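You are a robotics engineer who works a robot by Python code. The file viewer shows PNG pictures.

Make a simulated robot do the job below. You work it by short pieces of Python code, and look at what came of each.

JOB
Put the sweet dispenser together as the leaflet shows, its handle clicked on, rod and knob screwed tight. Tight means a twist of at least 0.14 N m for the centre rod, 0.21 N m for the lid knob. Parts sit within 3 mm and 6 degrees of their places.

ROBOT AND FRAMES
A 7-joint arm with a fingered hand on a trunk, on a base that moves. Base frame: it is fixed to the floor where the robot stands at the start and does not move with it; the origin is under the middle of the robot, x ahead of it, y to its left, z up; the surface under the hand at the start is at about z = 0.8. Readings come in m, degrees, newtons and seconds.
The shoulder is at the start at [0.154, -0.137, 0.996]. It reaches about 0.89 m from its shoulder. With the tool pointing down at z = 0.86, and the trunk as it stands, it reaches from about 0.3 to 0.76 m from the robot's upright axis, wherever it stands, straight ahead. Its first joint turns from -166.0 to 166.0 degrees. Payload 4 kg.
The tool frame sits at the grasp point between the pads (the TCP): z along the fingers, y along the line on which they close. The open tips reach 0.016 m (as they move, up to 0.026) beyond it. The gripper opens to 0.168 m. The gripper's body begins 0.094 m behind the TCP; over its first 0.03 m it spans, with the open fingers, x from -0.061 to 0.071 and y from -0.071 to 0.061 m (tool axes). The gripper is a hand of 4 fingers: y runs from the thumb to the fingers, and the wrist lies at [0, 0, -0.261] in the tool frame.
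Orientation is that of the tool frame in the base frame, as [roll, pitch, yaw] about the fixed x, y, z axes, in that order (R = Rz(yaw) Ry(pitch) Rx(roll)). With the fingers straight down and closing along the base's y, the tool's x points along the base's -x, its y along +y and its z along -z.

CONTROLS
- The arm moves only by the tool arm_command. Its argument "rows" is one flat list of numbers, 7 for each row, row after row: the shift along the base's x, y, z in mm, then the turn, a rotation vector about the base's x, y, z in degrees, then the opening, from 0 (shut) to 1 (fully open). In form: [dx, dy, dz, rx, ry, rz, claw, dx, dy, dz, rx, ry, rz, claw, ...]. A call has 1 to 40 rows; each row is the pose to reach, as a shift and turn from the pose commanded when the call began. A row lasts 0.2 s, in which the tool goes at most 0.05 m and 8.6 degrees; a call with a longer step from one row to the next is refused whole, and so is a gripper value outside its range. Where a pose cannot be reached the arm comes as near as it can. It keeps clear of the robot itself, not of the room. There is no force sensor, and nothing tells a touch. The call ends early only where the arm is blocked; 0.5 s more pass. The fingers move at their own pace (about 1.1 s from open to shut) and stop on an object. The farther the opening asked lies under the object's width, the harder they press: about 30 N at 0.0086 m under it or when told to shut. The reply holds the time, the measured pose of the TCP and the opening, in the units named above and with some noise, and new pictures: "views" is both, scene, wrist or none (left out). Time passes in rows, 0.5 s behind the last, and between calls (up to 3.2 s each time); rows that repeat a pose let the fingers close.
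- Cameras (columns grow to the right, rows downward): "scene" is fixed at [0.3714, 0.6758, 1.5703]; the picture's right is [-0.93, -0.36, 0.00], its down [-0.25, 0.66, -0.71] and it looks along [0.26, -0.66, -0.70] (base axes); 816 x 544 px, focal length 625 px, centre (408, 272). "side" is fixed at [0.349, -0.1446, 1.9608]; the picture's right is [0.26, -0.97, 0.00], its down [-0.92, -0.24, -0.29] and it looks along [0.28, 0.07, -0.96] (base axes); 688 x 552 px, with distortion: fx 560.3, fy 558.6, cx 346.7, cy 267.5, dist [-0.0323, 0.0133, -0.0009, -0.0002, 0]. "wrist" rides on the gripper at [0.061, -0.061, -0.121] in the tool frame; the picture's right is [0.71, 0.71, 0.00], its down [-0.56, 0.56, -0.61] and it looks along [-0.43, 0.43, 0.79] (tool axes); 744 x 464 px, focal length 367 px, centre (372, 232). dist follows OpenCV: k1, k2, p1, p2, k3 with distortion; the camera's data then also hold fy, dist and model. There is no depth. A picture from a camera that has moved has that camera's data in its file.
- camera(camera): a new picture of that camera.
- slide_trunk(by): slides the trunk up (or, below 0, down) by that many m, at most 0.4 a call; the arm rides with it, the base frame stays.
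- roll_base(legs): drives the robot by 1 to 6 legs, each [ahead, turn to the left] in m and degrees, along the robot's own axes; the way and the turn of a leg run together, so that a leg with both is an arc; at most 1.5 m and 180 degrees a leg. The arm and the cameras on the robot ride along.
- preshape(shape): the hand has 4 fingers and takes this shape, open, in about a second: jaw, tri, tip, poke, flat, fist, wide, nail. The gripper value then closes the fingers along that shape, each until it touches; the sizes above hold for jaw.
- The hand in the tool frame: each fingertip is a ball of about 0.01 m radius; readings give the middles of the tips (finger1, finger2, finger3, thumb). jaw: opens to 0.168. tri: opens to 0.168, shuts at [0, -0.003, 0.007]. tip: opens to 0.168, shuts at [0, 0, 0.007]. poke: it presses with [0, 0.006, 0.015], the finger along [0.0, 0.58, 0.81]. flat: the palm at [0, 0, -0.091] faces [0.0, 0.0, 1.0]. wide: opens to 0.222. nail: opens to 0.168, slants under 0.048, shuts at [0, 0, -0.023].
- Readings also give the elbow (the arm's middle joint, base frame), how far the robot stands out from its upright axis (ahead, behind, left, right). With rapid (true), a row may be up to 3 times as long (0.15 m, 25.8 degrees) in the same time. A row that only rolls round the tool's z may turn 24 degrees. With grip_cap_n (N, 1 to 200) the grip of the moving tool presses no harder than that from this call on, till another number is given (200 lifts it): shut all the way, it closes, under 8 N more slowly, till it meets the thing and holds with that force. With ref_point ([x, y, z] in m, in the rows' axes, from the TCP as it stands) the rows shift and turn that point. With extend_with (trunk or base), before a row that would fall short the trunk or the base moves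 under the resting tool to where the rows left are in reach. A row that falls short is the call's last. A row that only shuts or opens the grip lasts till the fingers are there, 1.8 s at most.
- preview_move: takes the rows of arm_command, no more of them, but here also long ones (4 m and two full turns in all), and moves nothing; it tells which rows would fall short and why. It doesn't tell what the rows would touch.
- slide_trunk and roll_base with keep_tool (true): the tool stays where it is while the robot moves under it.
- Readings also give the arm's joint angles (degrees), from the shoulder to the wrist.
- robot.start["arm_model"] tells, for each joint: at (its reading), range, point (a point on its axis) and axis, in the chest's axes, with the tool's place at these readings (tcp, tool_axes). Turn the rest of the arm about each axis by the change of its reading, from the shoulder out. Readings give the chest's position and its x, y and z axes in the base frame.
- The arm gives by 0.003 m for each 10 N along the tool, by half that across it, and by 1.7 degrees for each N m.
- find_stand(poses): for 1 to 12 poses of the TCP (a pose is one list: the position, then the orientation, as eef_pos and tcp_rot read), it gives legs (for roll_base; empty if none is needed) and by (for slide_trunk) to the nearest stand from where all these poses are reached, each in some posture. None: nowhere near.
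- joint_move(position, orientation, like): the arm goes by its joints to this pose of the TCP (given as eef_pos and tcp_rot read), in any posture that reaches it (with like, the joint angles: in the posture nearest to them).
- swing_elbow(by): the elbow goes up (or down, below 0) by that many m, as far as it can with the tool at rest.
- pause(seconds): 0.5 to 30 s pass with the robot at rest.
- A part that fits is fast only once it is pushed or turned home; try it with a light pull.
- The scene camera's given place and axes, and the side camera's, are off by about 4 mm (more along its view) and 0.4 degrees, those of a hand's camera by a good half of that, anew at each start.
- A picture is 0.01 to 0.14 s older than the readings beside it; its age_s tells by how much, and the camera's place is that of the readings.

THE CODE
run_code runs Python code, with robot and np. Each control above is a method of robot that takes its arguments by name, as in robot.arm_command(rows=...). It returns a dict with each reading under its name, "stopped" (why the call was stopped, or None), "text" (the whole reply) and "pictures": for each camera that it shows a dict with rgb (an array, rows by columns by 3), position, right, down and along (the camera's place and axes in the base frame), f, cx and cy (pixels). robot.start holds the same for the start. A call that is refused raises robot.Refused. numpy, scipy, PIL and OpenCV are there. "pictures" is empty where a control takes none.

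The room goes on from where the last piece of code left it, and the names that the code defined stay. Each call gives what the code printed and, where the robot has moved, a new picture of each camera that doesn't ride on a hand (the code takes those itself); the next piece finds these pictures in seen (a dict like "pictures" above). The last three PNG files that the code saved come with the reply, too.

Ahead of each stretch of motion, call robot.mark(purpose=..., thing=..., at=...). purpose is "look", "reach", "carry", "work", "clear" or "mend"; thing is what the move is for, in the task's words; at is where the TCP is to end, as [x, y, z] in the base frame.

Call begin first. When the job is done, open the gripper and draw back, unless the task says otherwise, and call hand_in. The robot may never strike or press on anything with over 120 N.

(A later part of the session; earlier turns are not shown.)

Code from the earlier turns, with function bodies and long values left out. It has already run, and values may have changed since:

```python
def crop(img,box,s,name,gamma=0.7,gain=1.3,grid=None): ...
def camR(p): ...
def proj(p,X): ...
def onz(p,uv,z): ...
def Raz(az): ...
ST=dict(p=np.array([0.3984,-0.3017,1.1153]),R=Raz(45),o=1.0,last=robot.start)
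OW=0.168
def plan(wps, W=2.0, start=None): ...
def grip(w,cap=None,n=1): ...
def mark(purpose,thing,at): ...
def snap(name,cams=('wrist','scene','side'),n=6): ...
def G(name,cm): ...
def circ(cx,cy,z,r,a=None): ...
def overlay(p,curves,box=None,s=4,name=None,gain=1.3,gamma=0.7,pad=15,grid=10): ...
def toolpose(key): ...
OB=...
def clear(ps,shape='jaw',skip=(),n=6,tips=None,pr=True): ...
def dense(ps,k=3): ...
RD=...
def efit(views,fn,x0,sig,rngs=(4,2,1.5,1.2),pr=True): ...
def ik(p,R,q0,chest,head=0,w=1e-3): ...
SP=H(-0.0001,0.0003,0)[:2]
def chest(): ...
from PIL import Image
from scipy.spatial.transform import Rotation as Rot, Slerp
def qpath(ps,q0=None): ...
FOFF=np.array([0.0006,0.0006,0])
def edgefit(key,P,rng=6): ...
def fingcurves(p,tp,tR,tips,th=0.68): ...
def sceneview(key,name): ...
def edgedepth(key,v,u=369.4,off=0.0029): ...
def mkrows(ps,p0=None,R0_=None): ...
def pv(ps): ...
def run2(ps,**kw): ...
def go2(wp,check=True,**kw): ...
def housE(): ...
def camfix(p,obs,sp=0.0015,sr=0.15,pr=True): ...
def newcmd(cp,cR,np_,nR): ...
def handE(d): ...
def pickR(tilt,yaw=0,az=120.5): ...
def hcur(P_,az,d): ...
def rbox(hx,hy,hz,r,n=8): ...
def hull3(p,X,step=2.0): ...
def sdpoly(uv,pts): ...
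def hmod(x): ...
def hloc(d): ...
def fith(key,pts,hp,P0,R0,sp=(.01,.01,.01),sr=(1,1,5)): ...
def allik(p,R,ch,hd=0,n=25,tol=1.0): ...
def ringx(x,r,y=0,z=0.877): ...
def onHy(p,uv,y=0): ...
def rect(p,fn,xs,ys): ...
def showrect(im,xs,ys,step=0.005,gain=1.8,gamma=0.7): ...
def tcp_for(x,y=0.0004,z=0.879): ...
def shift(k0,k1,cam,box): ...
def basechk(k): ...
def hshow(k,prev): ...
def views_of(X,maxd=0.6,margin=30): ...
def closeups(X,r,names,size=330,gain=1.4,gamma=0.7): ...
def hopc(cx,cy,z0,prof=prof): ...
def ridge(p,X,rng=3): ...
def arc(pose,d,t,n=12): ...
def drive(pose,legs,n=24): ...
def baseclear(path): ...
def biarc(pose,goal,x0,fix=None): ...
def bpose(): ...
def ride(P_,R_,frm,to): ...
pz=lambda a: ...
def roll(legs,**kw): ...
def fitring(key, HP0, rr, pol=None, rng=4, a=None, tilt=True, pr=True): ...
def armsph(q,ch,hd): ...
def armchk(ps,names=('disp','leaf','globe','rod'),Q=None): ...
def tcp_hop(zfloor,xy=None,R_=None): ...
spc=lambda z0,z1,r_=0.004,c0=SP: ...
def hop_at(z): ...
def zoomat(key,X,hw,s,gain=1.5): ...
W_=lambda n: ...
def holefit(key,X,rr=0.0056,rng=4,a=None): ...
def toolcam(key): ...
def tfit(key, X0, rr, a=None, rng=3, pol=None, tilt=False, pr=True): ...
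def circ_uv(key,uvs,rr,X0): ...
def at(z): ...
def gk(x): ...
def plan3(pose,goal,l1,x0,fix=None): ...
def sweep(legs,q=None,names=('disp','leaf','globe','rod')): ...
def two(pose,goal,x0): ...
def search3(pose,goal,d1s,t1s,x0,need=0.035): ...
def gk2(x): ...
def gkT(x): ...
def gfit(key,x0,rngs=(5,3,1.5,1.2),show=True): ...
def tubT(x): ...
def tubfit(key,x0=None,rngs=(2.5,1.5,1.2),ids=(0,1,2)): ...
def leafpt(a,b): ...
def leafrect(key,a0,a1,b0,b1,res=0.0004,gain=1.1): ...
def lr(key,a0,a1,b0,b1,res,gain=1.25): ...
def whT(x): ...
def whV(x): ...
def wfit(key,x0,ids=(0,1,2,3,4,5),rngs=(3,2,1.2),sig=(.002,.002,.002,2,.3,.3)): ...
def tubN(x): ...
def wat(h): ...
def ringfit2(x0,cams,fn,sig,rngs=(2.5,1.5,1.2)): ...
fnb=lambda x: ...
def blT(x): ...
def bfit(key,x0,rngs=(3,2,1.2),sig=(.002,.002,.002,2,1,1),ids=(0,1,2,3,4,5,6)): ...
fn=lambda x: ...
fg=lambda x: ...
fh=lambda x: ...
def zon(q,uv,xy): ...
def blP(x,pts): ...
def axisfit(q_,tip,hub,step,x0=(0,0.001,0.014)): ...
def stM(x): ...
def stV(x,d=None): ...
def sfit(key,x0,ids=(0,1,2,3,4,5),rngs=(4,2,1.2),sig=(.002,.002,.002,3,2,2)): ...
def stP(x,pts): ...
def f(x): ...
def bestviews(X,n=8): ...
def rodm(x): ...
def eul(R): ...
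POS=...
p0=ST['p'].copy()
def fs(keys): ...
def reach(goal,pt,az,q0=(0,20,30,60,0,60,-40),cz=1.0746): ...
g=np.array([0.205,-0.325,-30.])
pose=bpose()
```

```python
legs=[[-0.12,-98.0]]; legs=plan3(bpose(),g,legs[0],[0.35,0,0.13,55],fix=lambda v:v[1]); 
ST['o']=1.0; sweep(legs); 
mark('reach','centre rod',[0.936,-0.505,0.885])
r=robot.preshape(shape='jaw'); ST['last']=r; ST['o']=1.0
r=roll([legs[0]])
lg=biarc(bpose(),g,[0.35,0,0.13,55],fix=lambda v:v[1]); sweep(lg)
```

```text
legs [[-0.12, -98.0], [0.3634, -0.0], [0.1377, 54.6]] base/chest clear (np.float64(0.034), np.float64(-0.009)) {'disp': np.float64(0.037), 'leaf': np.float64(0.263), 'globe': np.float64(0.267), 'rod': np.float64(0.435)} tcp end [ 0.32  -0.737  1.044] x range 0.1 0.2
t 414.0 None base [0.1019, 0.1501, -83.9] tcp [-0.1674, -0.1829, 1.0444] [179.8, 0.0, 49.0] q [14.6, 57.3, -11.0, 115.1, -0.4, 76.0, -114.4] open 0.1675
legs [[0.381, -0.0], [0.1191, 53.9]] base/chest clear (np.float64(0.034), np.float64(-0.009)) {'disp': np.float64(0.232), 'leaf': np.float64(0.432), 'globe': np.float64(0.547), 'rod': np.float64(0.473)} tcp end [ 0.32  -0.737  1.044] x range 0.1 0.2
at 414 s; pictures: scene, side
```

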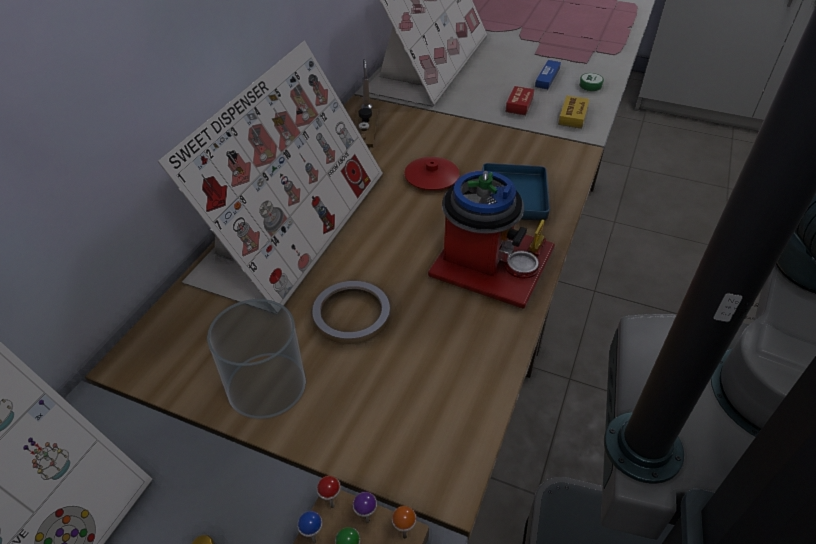

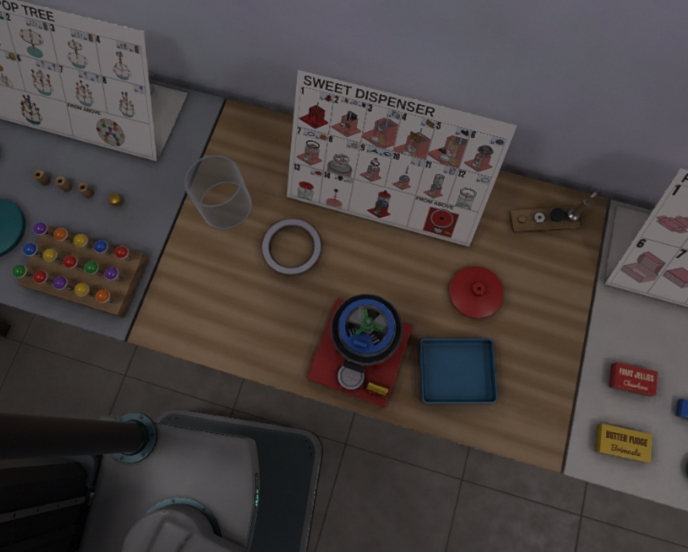

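```python
snap('ref9',cams=('scene','side'),n=8)
r=roll(lg)
print(baseclear([bpose()]), chest())
for z in (0.885,0.91,0.96): print(z,reach(bpose(),[0.936,-0.505,z],-10))
```

```text
t 418.7 None base [0.1975, -0.3102, -30.7] tcp [0.3103, -0.7228, 1.0423] [179.9, -0.1, 102.1] q [14.5, 57.3, -11.0, 115.1, -0.2, 76.0, -114.4] open 0.1675
(np.float64(0.049), np.float64(-0.002)) (array([ 0.1984, -0.3095,  1.075 ]), np.float64(-30.75052826962439))
0.885 (array([-18.1,   1.2,  64.3,  34.9,  -0. ,  80.8, -48.7]), 0.0)
0.91 (array([-17.9,   0.9,  64.4,  29.7,  -0.1,  85.9, -48.6]), 0.0)
0.96 (array([-17.2,  -0. ,  67. ,  15. ,   0. ,  97.1, -48.5]), 3.6)
at 419 s; pictures: scene, side
```

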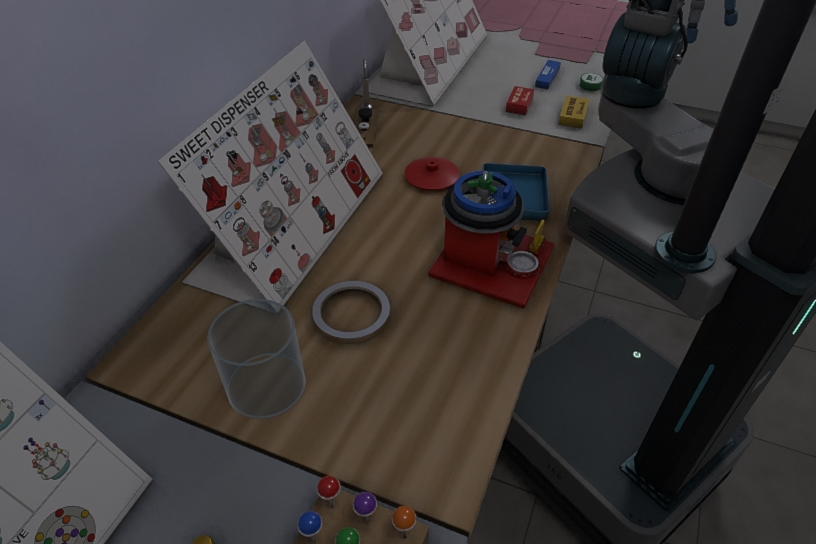

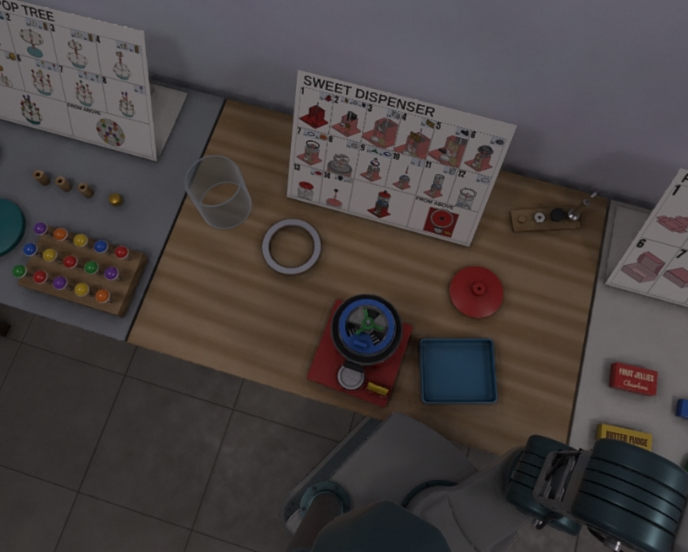

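```python
OB['leaf3']=('box',np.array([0.90,-0.86,0.93]),np.eye(3),np.array([0.10,0.21,0.14]))
AZ=-13.; Xr=np.array([0.936,-0.505,0.885]); u=np.array([np.cos(np.radians(AZ)),np.sin(np.radians(AZ)),0])
hov=Xr-0.065*u+[0,0,0.035]
wp=[([0.55,-0.60,1.02],Raz(-24),0.11,0.9),([0.78,-0.485,0.96],Raz(AZ),0.08,0.8),(hov,Raz(AZ),0.075,0.5)]
ps=plan(wp); clear(dense(ps)); armchk(ps,names=('disp','leaf','leaf3')); print(pv(ps))
ps2=plan([(Xr,None,None,0.4)],start=dict(p=hov,R=Raz(AZ),o=0.075/OW)); clear(dense(ps2)); print(pv(ps+ps2))
```

```text
clear: rod 27.1(r62,f2), knob 67.8(r62,f1), leaf3 68.9(r40,f2), washer 84.8(r62,f1), wall 92.9(r62,f1), rack 94.3(r62,f1)
arm: {'disp': (108, 20, 5), 'leaf': (160, 20, 15), 'leaf3': (119, 20, 15)} ik err 0.0 margin [130.  78.  68.  24.  84.  39.  59.] end [-31.  18.  41.  69.  -0.  69. -50.]
every row is in reach
fingertips at the last pose, as now bent (base frame): [[0.822, -0.411, 0.915], [0.951, -0.441, 0.914], [0.922, -0.57, 0.915], [0.793, -0.54, 0.914]]
clear: rod 15.4(r9,f2), wall 29.5(r20,f1), knob 32.8(r20,f0), washer 51.2(r20,f0), rack 59.3(r20,f0), leaf3 67.0(r1,f2)
every row is in reach
fingertips at the last pose, as now bent (base frame): [[0.885, -0.425, 0.88], [1.014, -0.456, 0.879], [0.985, -0.585, 0.88], [0.856, -0.554, 0.879]]
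at 419 s; pictures: scene, side
```

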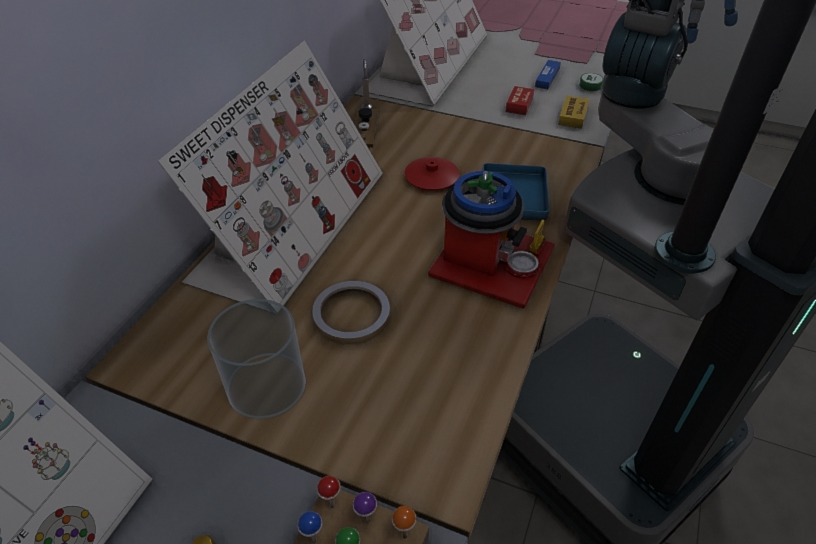

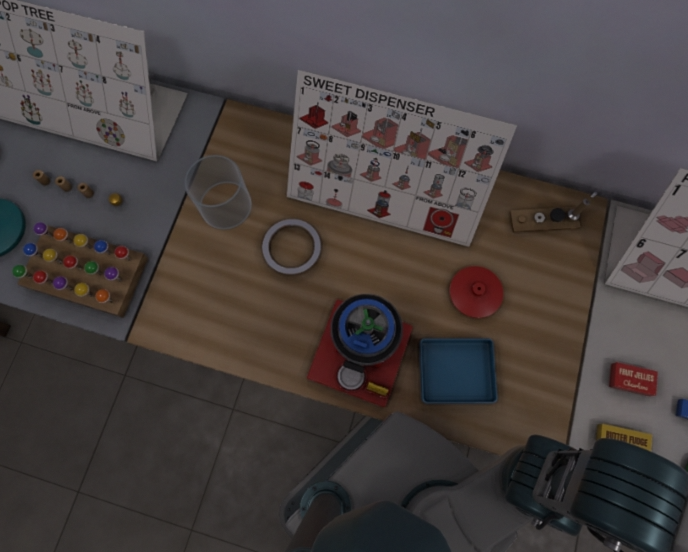

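```python
mark('reach','centre rod',Xr)
r=go2(wp)
snap('s1')
p=G('s1','wrist'); Image.fromarray(crop(p['rgb'],(0,0,744,464),1.6,None,grid=40)).save('a.png')
overlay(p,rodm([0.936,-0.505,0.83,0.895,0.94,0.010,0.0065,0.003]),s=3,pad=70,name='b.png',grid=20);
```

```text
t 423.3 pos [0.8726, -0.4914, 0.9208] open 0.0751 q [-30.2, 17.4, 40.8, 70.1, 0.6, 69.1, -50.6] err [-0.1 -1.   0.8] 0.24
at 423 s; pictures: scene, side, a.png, b.png
```

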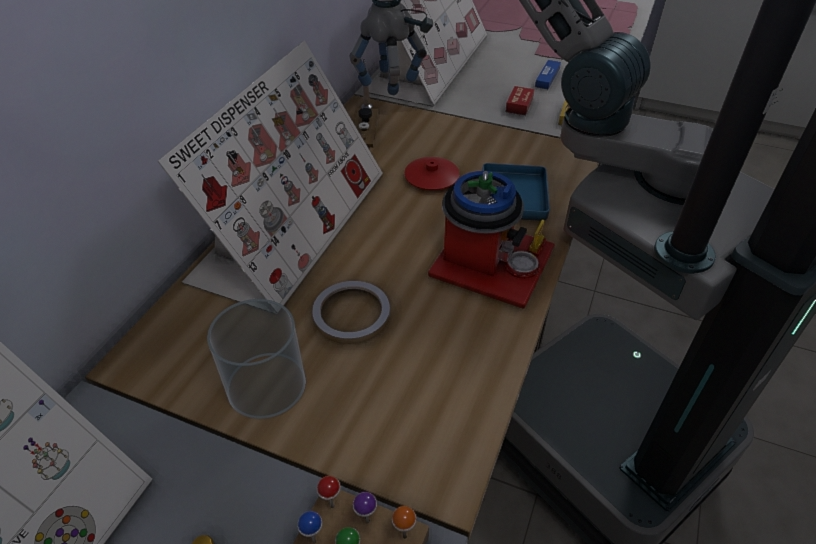

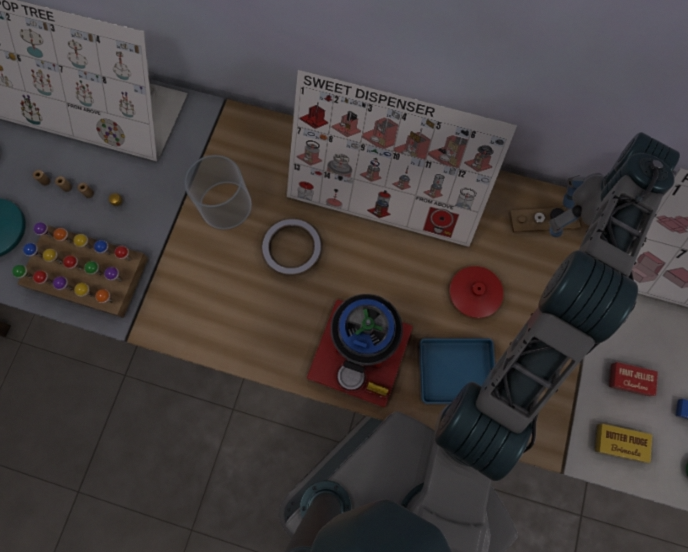

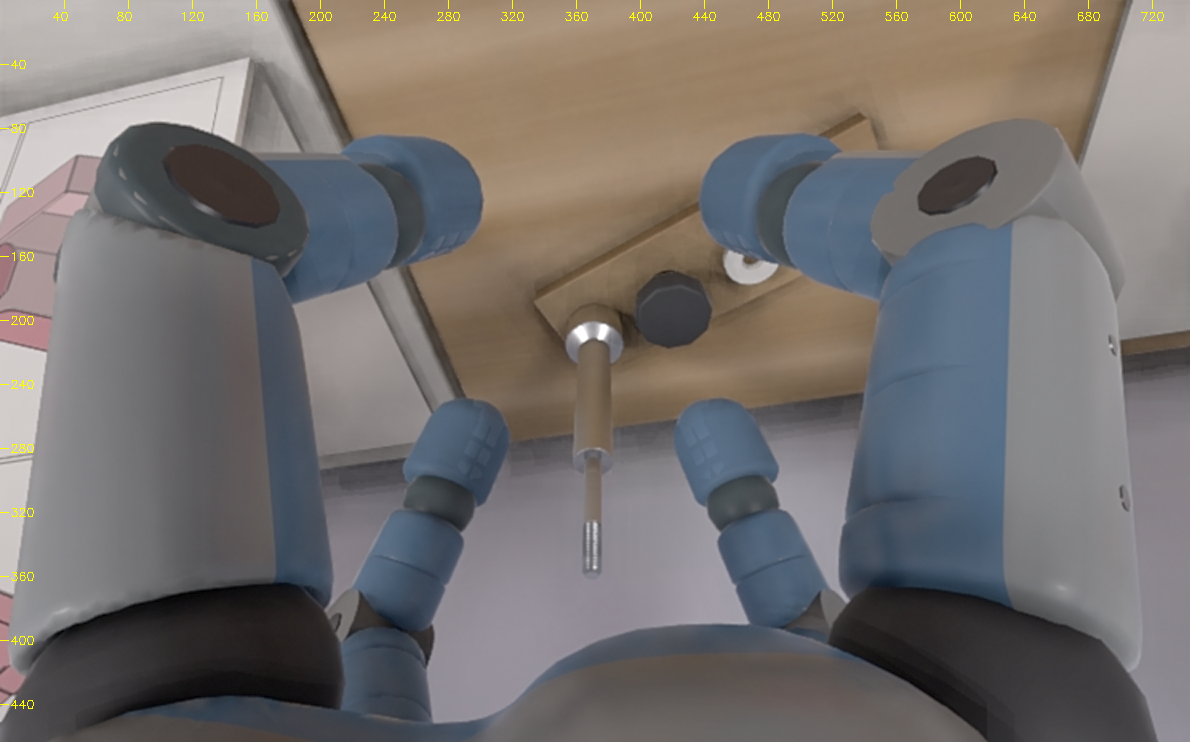

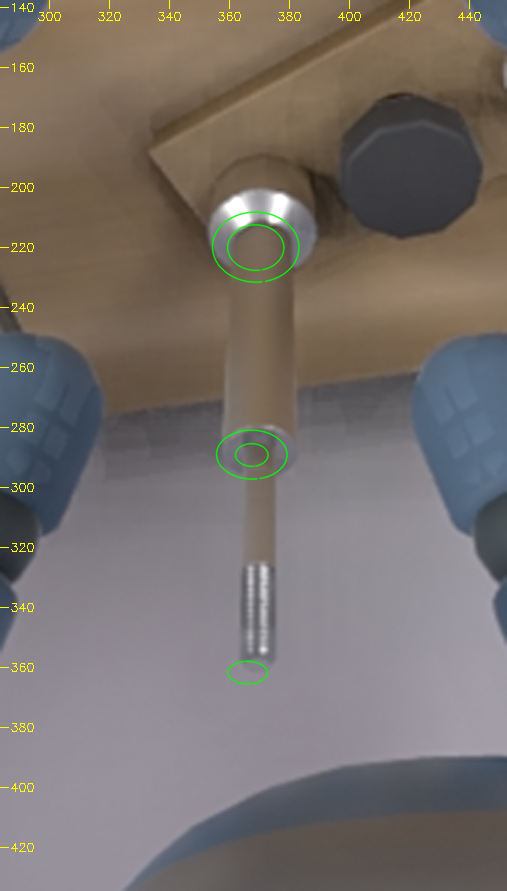

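```python
p=G('s1','wrist')
Image.fromarray(crop(p['rgb'],(335,160,455,250),8,None,grid=10)).save('a.png')
Image.fromarray(crop(p['rgb'],(345,270,400,370),8,None,grid=10)).save('b.png')
print(p['position'])
```

```text
[ 0.79044531 -0.46911956  1.03617229]
at 423 s; pictures: a.png, b.png
```

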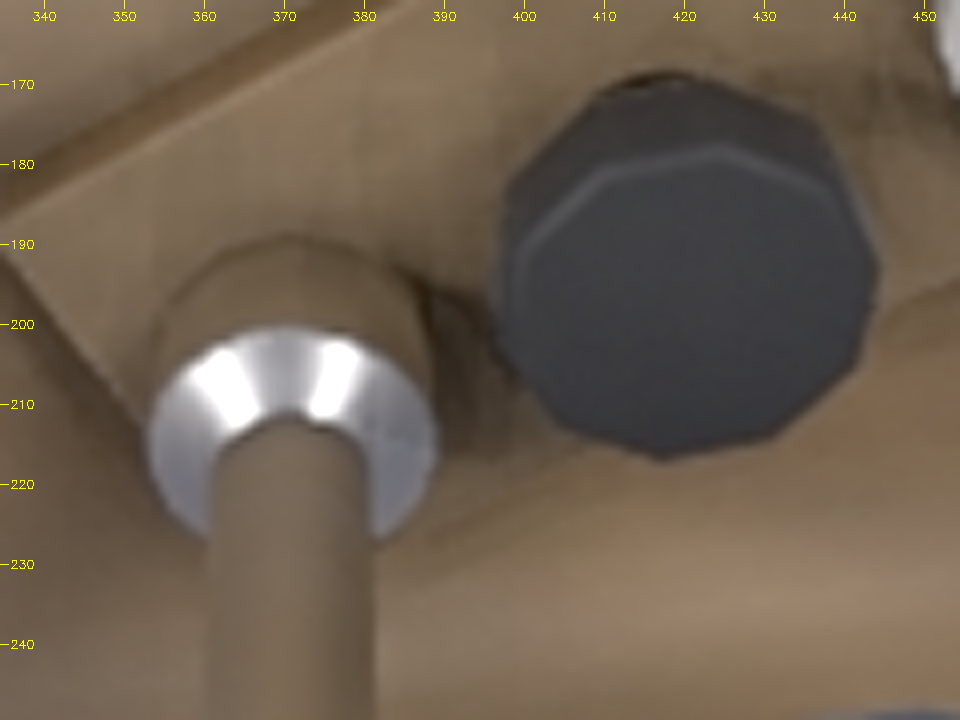

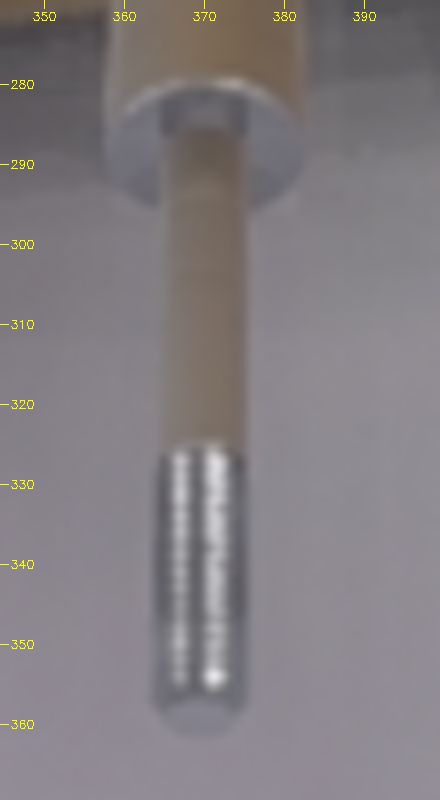

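```python
p=G('s1','wrist')
# hand-picked points
b=onz(p,np.array([370.7,188.8]),0.8085); print('bottom near pt',b, 'centre',b+0.0125*u)
for zc in (0.822,0.824,0.826,0.828):
    X=onz(p,np.array([371.0,214.7]),zc); q=(X-p['position'])@camR(p).T; print(zc,X.round(4),'r',18.2*q[2]/367)
from scipy.optimize import least_squares
pn=G('n4','wrist')
def heights(cx,cy):
    out=[]
    for uv in ([371,214.7],[370.6,219.3],[370.2,288.3],[369.7,329],[369.2,358.5]):
        s=least_squares(lambda z:proj(p,np.array([[cx,cy,z[0]]]))[0,1]-uv[1],[0.87]); out.append((round(s.x[0],4),round(proj(p,np.array([[cx,cy,s.x[0]]]))[0,0]-uv[0],1)))
    return out
for cx,cy in [(0.936,-0.5035),(0.9355,-0.503),(0.938,-0.5037)]: print(cx,cy,heights(cx,cy))
for cm in ('scene','side'): print(cm, proj(G('ref9',cm),np.array([[0.936,-0.5035,z] for z in (0.825,0.894,0.938)])).round(1).tolist())
```

```text
bottom near pt [ 0.92431669 -0.50110868  0.8085    ] centre [ 0.93649632 -0.50392057  0.8085    ]
0.822 [ 0.9373 -0.5037  0.822 ] r 0.012978871067180769
0.824 [ 0.9359 -0.5034  0.824 ] r 0.012857670785427164
0.826 [ 0.9346 -0.5031  0.826 ] r 0.012736470503673556
0.828 [ 0.9332 -0.5028  0.828 ] r 0.012615270221919949
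0.936 -0.5035 [(np.float64(0.8239), np.float64(-0.1)), (np.float64(0.8294), np.float64(0.3)), (np.float64(0.8946), np.float64(-0.1)), (np.float64(0.922), np.float64(-0.1)), (np.float64(0.9385), np.float64(0.1))]
0.9355 -0.503 [(np.float64(0.8247), np.float64(0.4)), (np.float64(0.8303), np.float64(0.8)), (np.float64(0.8952), np.float64(0.5)), (np.float64(0.9225), np.float64(0.7)), (np.float64(0.9389), np.float64(0.9))]
0.938 -0.5037 [(np.float64(0.8211), np.float64(0.3)), (np.float64(0.8267), np.float64(0.6)), (np.float64(0.8927), np.float64(0.3)), (np.float64(0.9205), np.float64(0.4)), (np.float64(0.9372), np.float64(0.6))]
scene [[367.0, 105.7], [365.4, 78.3], [364.3, 59.8]]
side [[573.7, 214.7], [586.5, 202.0], [595.4, 193.1]]
at 423 s; pictures: none, as the robot has not moved
```

```python
Xr=np.array([0.936,-0.5036,0.885]); OB['rod']=('cyl',0.936,-0.5036,0.8,0.939,0.007)
tg=Xr-Raz(AZ)@FOFF
wp=[(tg-0.012*u+[0,0,0.007],None,0.07,0.45),(tg,None,0.045,0.25)]
ps=plan(wp); clear(dense(ps))
r=go2(wp)
snap('s2',cams=('wrist',))
def rodT(x):
    cx,cy,zb,ax,ay=x[:5]; R_=Rot.from_rotvec(np.radians([ax,ay,0])).as_matrix(); o=np.array([cx,cy,zb])
    # tool frame (z down): zb = socket bottom
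    near=-45+np.arange(-80,81,6); 
    cur=[circ(0,0,0,RD['rs'],-45+np.arange(-60,61,6)),circ(0,0,-RD['hs'],RD['rs'],-45+np.arange(-130,131,6)),circ(0,0,-RD['hc'],RD['r1'],near),circ(0,0,-RD['h1'],RD['r1'],np.arange(0,360,10)),circ(0,0,-RD['h1'],RD['r2'],near),circ(0,0,-0.130,0.003)]
    return [o+cv@R_.T for cv in cur]
RD=dict(rs=0.0128,hs=0.0153,hc=0.021,r1=0.007,h1=0.086,r2=0.0028)
tc=toolcam('s2'); overlay(tc,rodT([0,0,0.0765,0,0]),box=(270,90,470,400),s=3,name='a.png',grid=20);
```

```text
clear: rod 14.2(r9,f1), knob 32.8(r20,f0), wall 36.1(r20,f1), washer 56.3(r17,f0), rack 59.3(r20,f0), table 68.3(r20,f0)
t 425.2 pos [0.9355, -0.5042, 0.8857] open 0.0443 q [-23.2, 7.5, 62.8, 37.5, 1.0, 79.6, -48.2] err [-0.3  0.2  0.7] 0.2
at 425 s; pictures: scene, side, a.png
```

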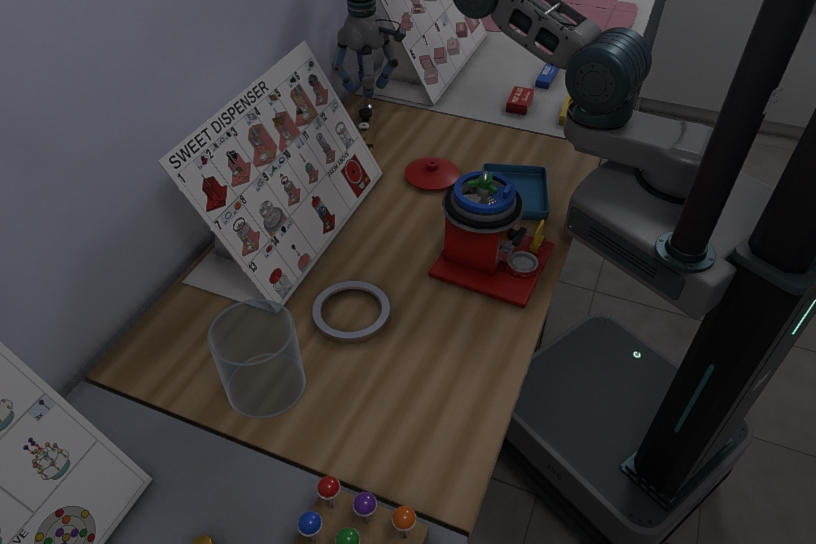

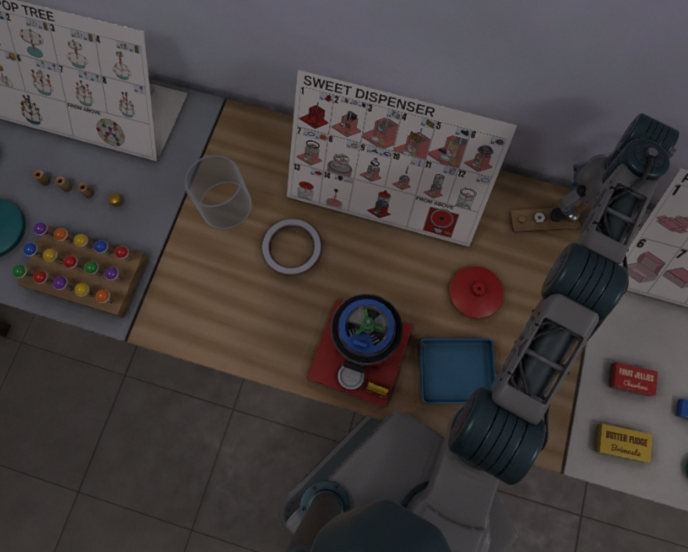

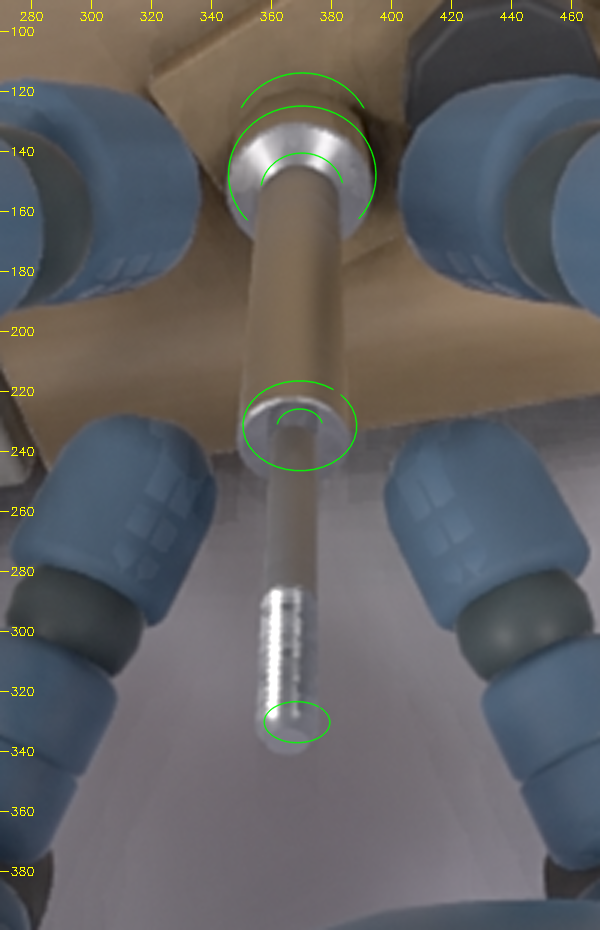

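```python
tc=toolcam('s2')
def rodT2(x):
    cx,cy,zb,ax,ay,rs,hs,hc,r1,h1,L=x; R_=Rot.from_rotvec(np.radians([ax,ay,0])).as_matrix(); o=np.array([cx,cy,zb])
    near=-45+np.arange(-70,71,7)
    cur=[circ(0,0,0,rs,-45+np.arange(-55,56,6)),circ(0,0,-hs,rs,-45+np.arange(-120,121,6)),circ(0,0,-hc,r1,near),circ(0,0,-h1,r1,np.r_[np.arange(-150,60,10)]),circ(0,0,-h1,0.0028,near),circ(0,0,-L,0.003,np.arange(60,211,15))]
    return [o+cv@R_.T for cv in cur]
# points picked by eye (centre line): socket bottom near edge, socket top near edge, cone top near edge, shaft top near edge, tip far edge
def vpts(x,s=1):
    cv=rodT2(x); return cv
x0=[-0.002,0.001,0.0765,0,0,0.0128,0.0153,0.021,0.007,0.086,0.130]
x=efit([(tc,[0,1,2,3,4,5])],rodT2,x0,[.002,.002,.001,.4,.4,.0005,.001,.001,.0005,.001,.001],rngs=(4,2,1.5,1.2)); print((np.array(x)*[1e3,1e3,1e3,1,1,1e3,1e3,1e3,1e3,1e3,1e3]).round(2))
overlay(tc,rodT2(x),box=(320,100,420,350),s=4,name='a.png',grid=20)
print(ST['last']['fingertips'])
Pt,Rt=toolpose(('s2','wrist')); print(Pt+Rt@(x[:3]+FOFF),Rt[:,2])
```

```text
efit med px 0.19 [(0, 18, -0.0), (1, 40, 0.0), (2, 21, 0.0), (3, 21, -0.0), (4, 14, 0.1), (5, 9, 0.2)]
[ -2.22   1.59  76.78  -0.2    0.12  12.58  16.03  20.47   7.16  86.09 129.61]
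[[0.0314, 0.0006, 0.0062], [-0.0002, 0.0317, 0.0062], [-0.0305, 0.0002, 0.0056], [0.0002, -0.0312, 0.0069]]
[ 0.93724955 -0.50312474  0.80924446] [ 0.00284782 -0.00465673 -1.00002455]
at 425 s; pictures: a.png
```

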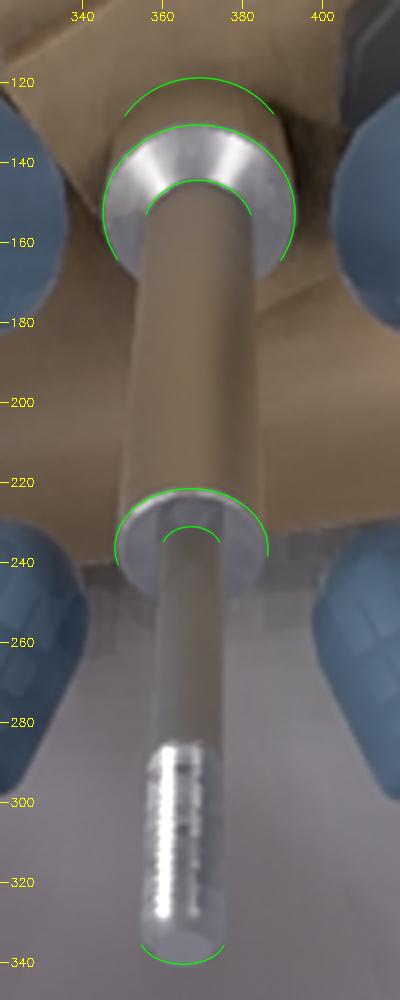

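```python
xr2=np.array(x); RDx=xr2[5:].copy()
d=Rt@np.array([-0.0021,0.0014,0]); d[2]=0
r=go2([(ST['p']+d,None,0.026,0.1)])
r=grip(0.0,cap=30,n=1)
snap('s3',cams=('wrist',))
def rodT3(x): return rodT2(np.r_[x[:5],RDx])
def rfit(key,x0,ids=(0,1,2,3,4,5),rngs=(4,2,1.5,1.2)):
    tc=toolcam(key); x=efit([(tc,list(ids))],rodT3,x0,[.002,.002,.002,1.5,1.5],rngs=rngs); R_=Rot.from_rotvec(np.radians([x[3],x[4],0])).as_matrix()
    print(key,'bottom',(x[:3]*1e3).round(1),'tilt',x[3:5].round(2),'at pads',((x[:3]+R_@[0,0,-0.07])*1e3).round(1)); return x,overlay(tc,rodT3(x),box=(290,90,450,360),s=3.5,grid=20)
x,im=rfit('s3',[0,0,0.076,0,0]); Image.fromarray(im).save('a.png')
```

```text
t 426.6 pos [0.9364, -0.5048, 0.8864] open 0.026 q [-22.5, 6.7, 64.3, 34.7, 1.1, 80.9, -48.1] err [-1.7  0.7  1.4] 0.22
t 428.9 pos [0.9378, -0.5055, 0.8862] rot [-180.0, 0.2, 122.1] open 0.0104 q [-22.5, 6.7, 64.3, 34.7, 1.2, 80.9, -48.1] stopped None err mm [-0.3 -0.   1.2] deg 0.22
tips [[0.0143, 0.0005, 0.0057], [-0.0001, 0.013, 0.0058], [-0.0128, 0.0, 0.006], [-0.0004, -0.0124, 0.0057]]
efit med px 0.2 [(0, 12, -0.0), (1, 31, 0.2), (2, 21, -0.0), (3, 21, -0.0), (4, 17, 0.1), (5, 8, 0.1)]
s3 bottom [-0.1 -0.1 75.7] tilt [ 0.85 -0.23] at pads [0.2 1.  5.7]
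at 429 s; pictures: scene, side, a.png
```

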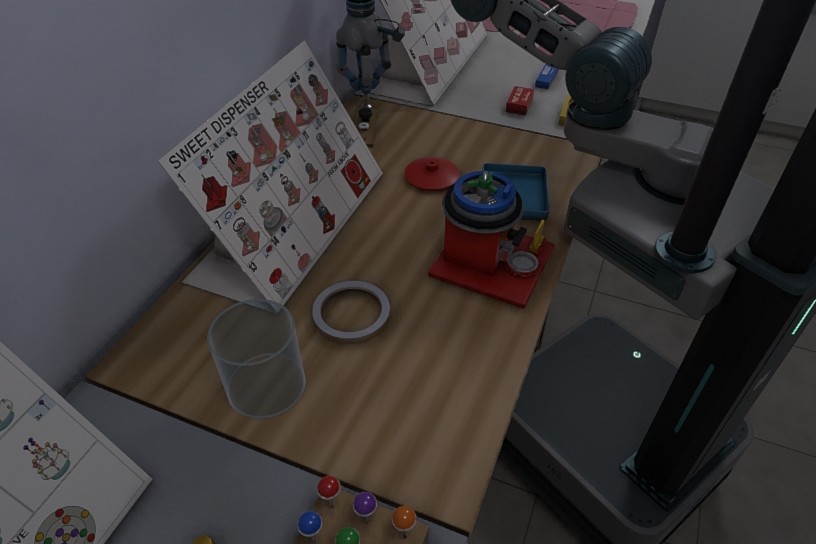

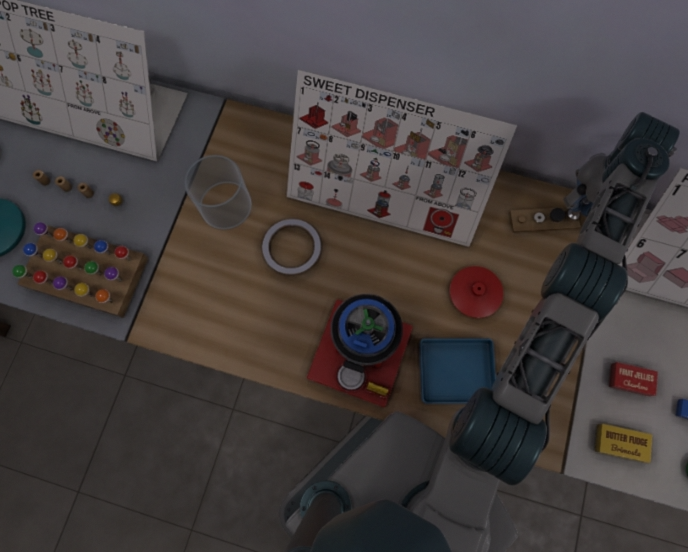

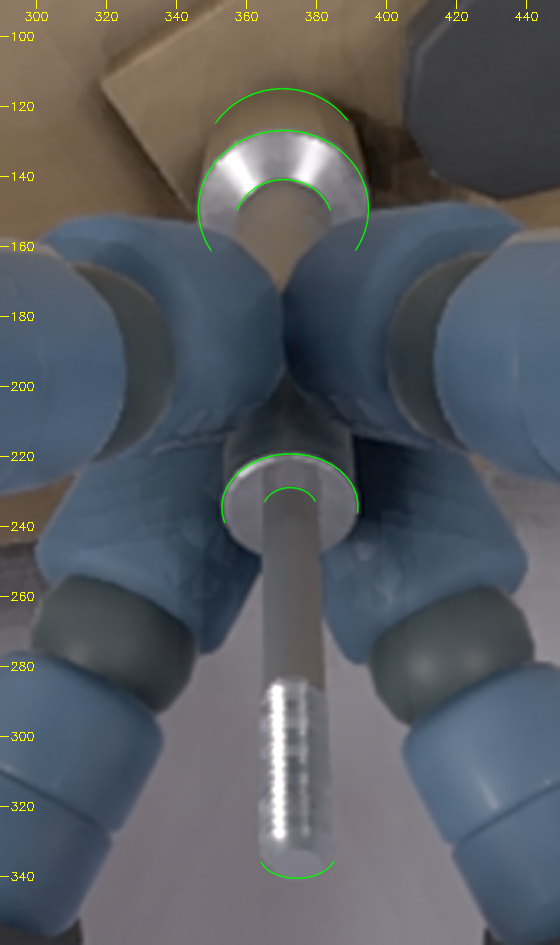

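```python
p0=ST['p'].copy(); AZ2=130.
hov=np.array([SP[0],SP[1],0.988+0.045+0.0757])-Raz(AZ2)@FOFF
wpA=[(p0+[0,0,0.022],None,None,0.15)]
wp=wpA+[(p0-0.012*u+[0,0,0.045],None,None,0.4),([0.85,-0.47,1.01],Raz(5),None,0.8),([0.73,-0.36,1.09],Raz(50),None,0.8),([0.63,-0.225,1.115],Raz(95),None,0.8),(hov,Raz(AZ2),None,0.7)]
ps=plan(wp); print(len(ps)); clear(dense(ps),skip=('rod',)); Q=qpath(ps); armchk(ps,names=('disp','leaf','leaf3'),Q=Q); print(Q[::3].round(0)); print(pv(ps))
```

```text
26
clear: wall 33.9(r1,f5), knob 36.0(r0,f0), rack 59.9(r0,f0), table 68.9(r0,f0), washer 70.9(r0,f0), leaf3 89.0(r0,f4)
arm: {'disp': (72, 25, 5), 'leaf': (374, 25, 3), 'leaf3': (445, 25, 5)} ik err 0.0 margin [112. 111.  52.  28.  83.  24.  42.] end [ -52.  -24.  -24.  113.    0.   91. -130.]
[[ -22.    6.   66.   32.   -0.   82.  -47.    0.]
 [ -21.    5.   65.   30.   -0.   85.  -47.    0.]
 [ -25.   10.   46.   53.   -0.   81.  -54.    0.]
 [ -28.   11.   25.   76.   -0.   80.  -71.    0.]
 [ -29.    7.    7.   91.   -0.   82.  -88.    0.]
 [ -32.    0.   -6.  100.   -0.   86. -103.    0.]
 [ -37.   -7.  -16.  107.   -0.   89. -114.    0.]
 [ -44.  -16.  -22.  110.    0.   91. -122.    0.]
 [ -52.  -23.  -24.  113.    0.   91. -129.    0.]]
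every row is in reach
fingertips at the last pose, as now bent (base frame): [[0.553, -0.14, 1.104], [0.542, -0.125, 1.104], [0.556, -0.114, 1.104], [0.567, -0.127, 1.104]]
at 429 s; pictures: scene, side
```

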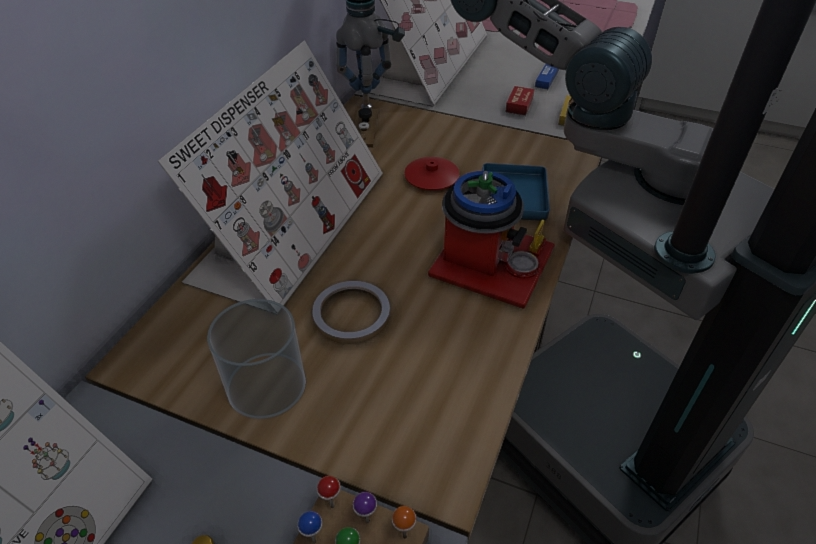

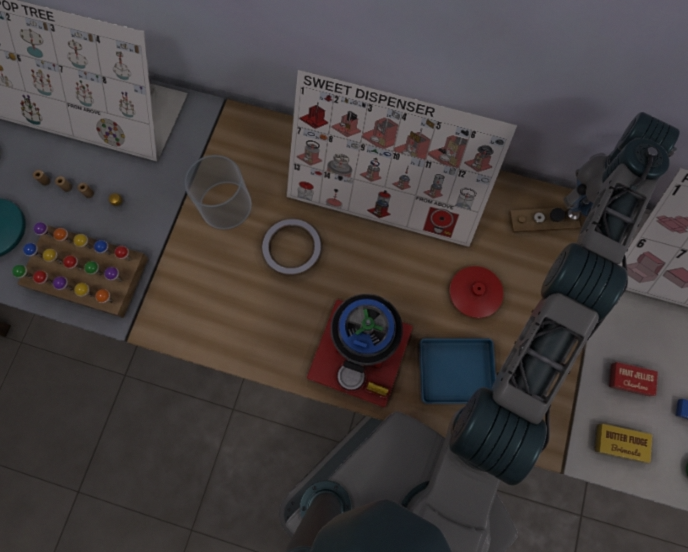

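```python
mark('carry','centre rod',[SP[0],SP[1],1.0637])
r=go2([(p0+[0,0,0.024],None,None,0.15)])
snap('s4')
x,im=rfit('s4',[0,0,0.0757,0.8,-0.2]); Image.fromarray(crop(G('s4','wrist')['rgb'],(270,40,480,360),3,None,grid=20)).save('a.png')
```

```text
t 430.6 pos [0.9361, -0.5062, 0.9118] open 0.0104 q [-21.4, 5.1, 63.7, 30.9, 2.2, 85.3, -48.8] err [-2.  -0.7  2.8] 0.24
efit med px 0.2 [(0, 11, -0.1), (1, 33, 0.1), (2, 21, 0.1), (3, 21, -0.0), (4, 16, 0.1), (5, 7, 0.1)]
s4 bottom [ 0.1  0.1 75.6] tilt [ 0.71 -0.1 ] at pads [0.3 1.  5.7]
at 431 s; pictures: scene, side, a.png
```

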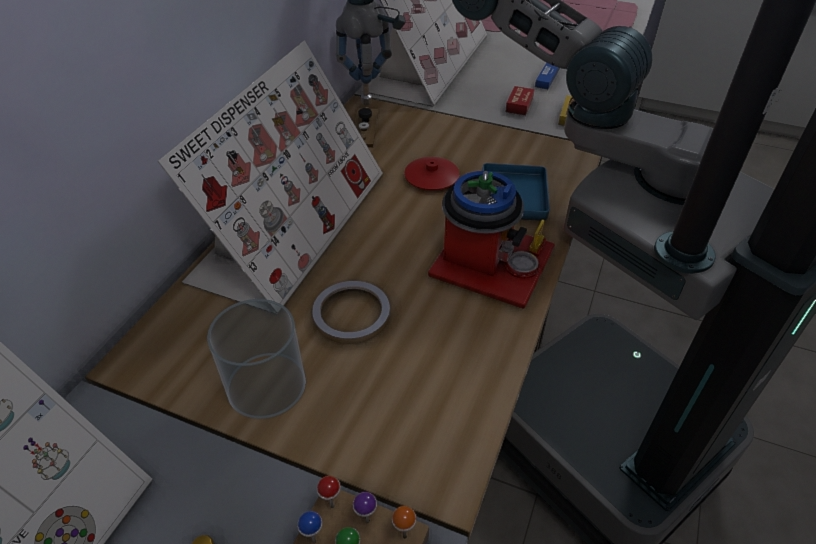

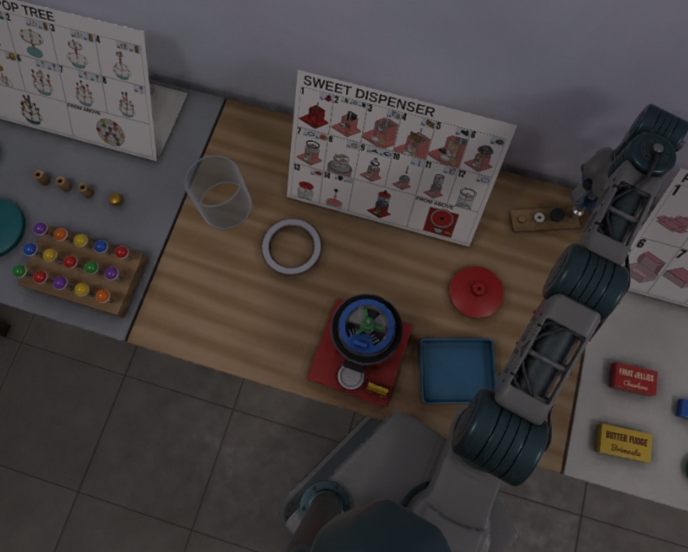

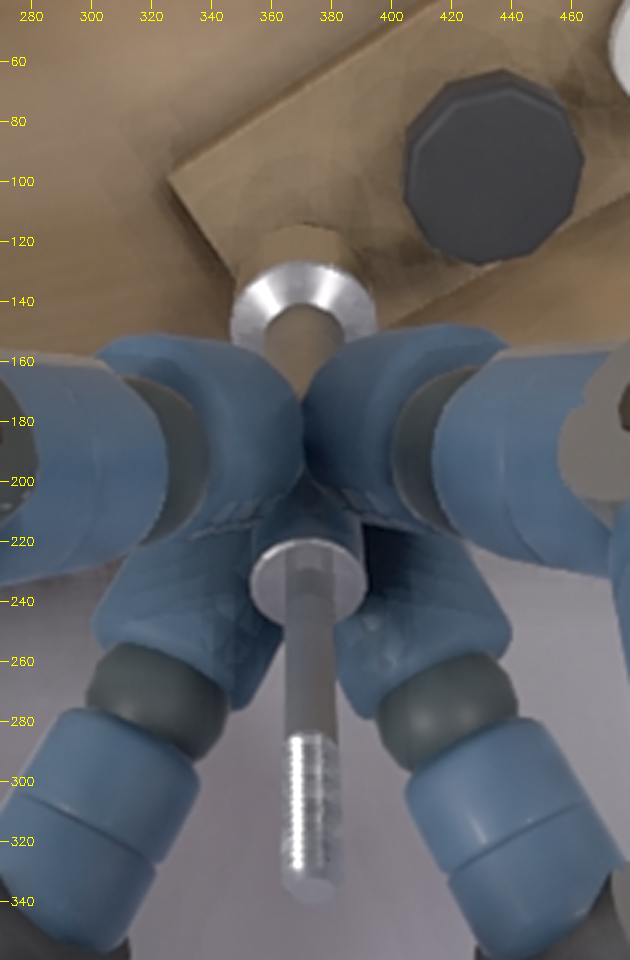

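```python
AZ2=155.
hov=np.array([SP[0],SP[1],0.988+0.045+0.0757])-Raz(AZ2)@FOFF
wp=[(p0-0.008*u+[0,0,0.045],None,None,0.35),([0.85,-0.47,1.01],Raz(8),None,0.8),([0.73,-0.36,1.09],Raz(58),None,0.8),([0.63,-0.225,1.115],Raz(112),None,0.8),(hov,Raz(AZ2),None,0.7)]
r=go2(wp)
snap('s5')
x,im=rfit('s5',[0,0,0.0757,0.8,-0.2]); xr5=x
Image.fromarray(crop(G('s5','wrist')['rgb'],(270,0,480,360),3,None,grid=20)).save('a.png')
Image.fromarray(crop(G('s5','wrist')['rgb'],(330,70,410,160),9,None,grid=10)).save('b.png')
print(r['text'][:700])
```

```text
t 436.4 pos [0.5553, -0.127, 1.11] open 0.01 q [-47.0, -32.3, -22.2, 111.5, -2.6, 90.6, -148.8] err [ 0.1 -0.8  1.3] 0.22
efit med px 0.19 [(0, 17, -0.0), (1, 33, 0.1), (2, 21, 0.0), (3, 21, -0.1), (4, 18, -0.1), (5, 8, 0.0)]
s5 bottom [-0.1  0.3 76.4] tilt [0.84 0.22] at pads [-0.4  1.3  6.4]
clock: 436.4
eef_pos: [0.5553, -0.127, 1.11]
tcp_rot: [-179.9, 0.0, -70.2]
opening: 0.01
shape: jaw
fingertips: [[0.0143, 0.0005, 0.0057], [-0.0001, 0.013, 0.0058], [-0.0128, 0.0, 0.006], [-0.0004, -0.0124, 0.0057]]
joint angles: [-47.0, -32.3, -22.2, 111.5, -2.6, 90.6, -148.8]
elbow: [0.3674, -0.344, 1.3307]
joints allow a turn about the tool's z of: [360.0, -70.0]
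trunk travel left (down, up): [-0.559, 0.031]
robot x, y, heading: [0.1975, -0.3102, -30.7]
stands out: [0.327, 0.255, 0.398, 0.267]
chest position: [0.1999, -0.3093, 1.0758]
chest axes: [[0.8591, -0.5117, -0.0001], [0.5117, 0.8591, -0.0002], [0.0001, 0.0001, 1.0]]
at 436 s; pictures: scene, side, a.png, b.png
```

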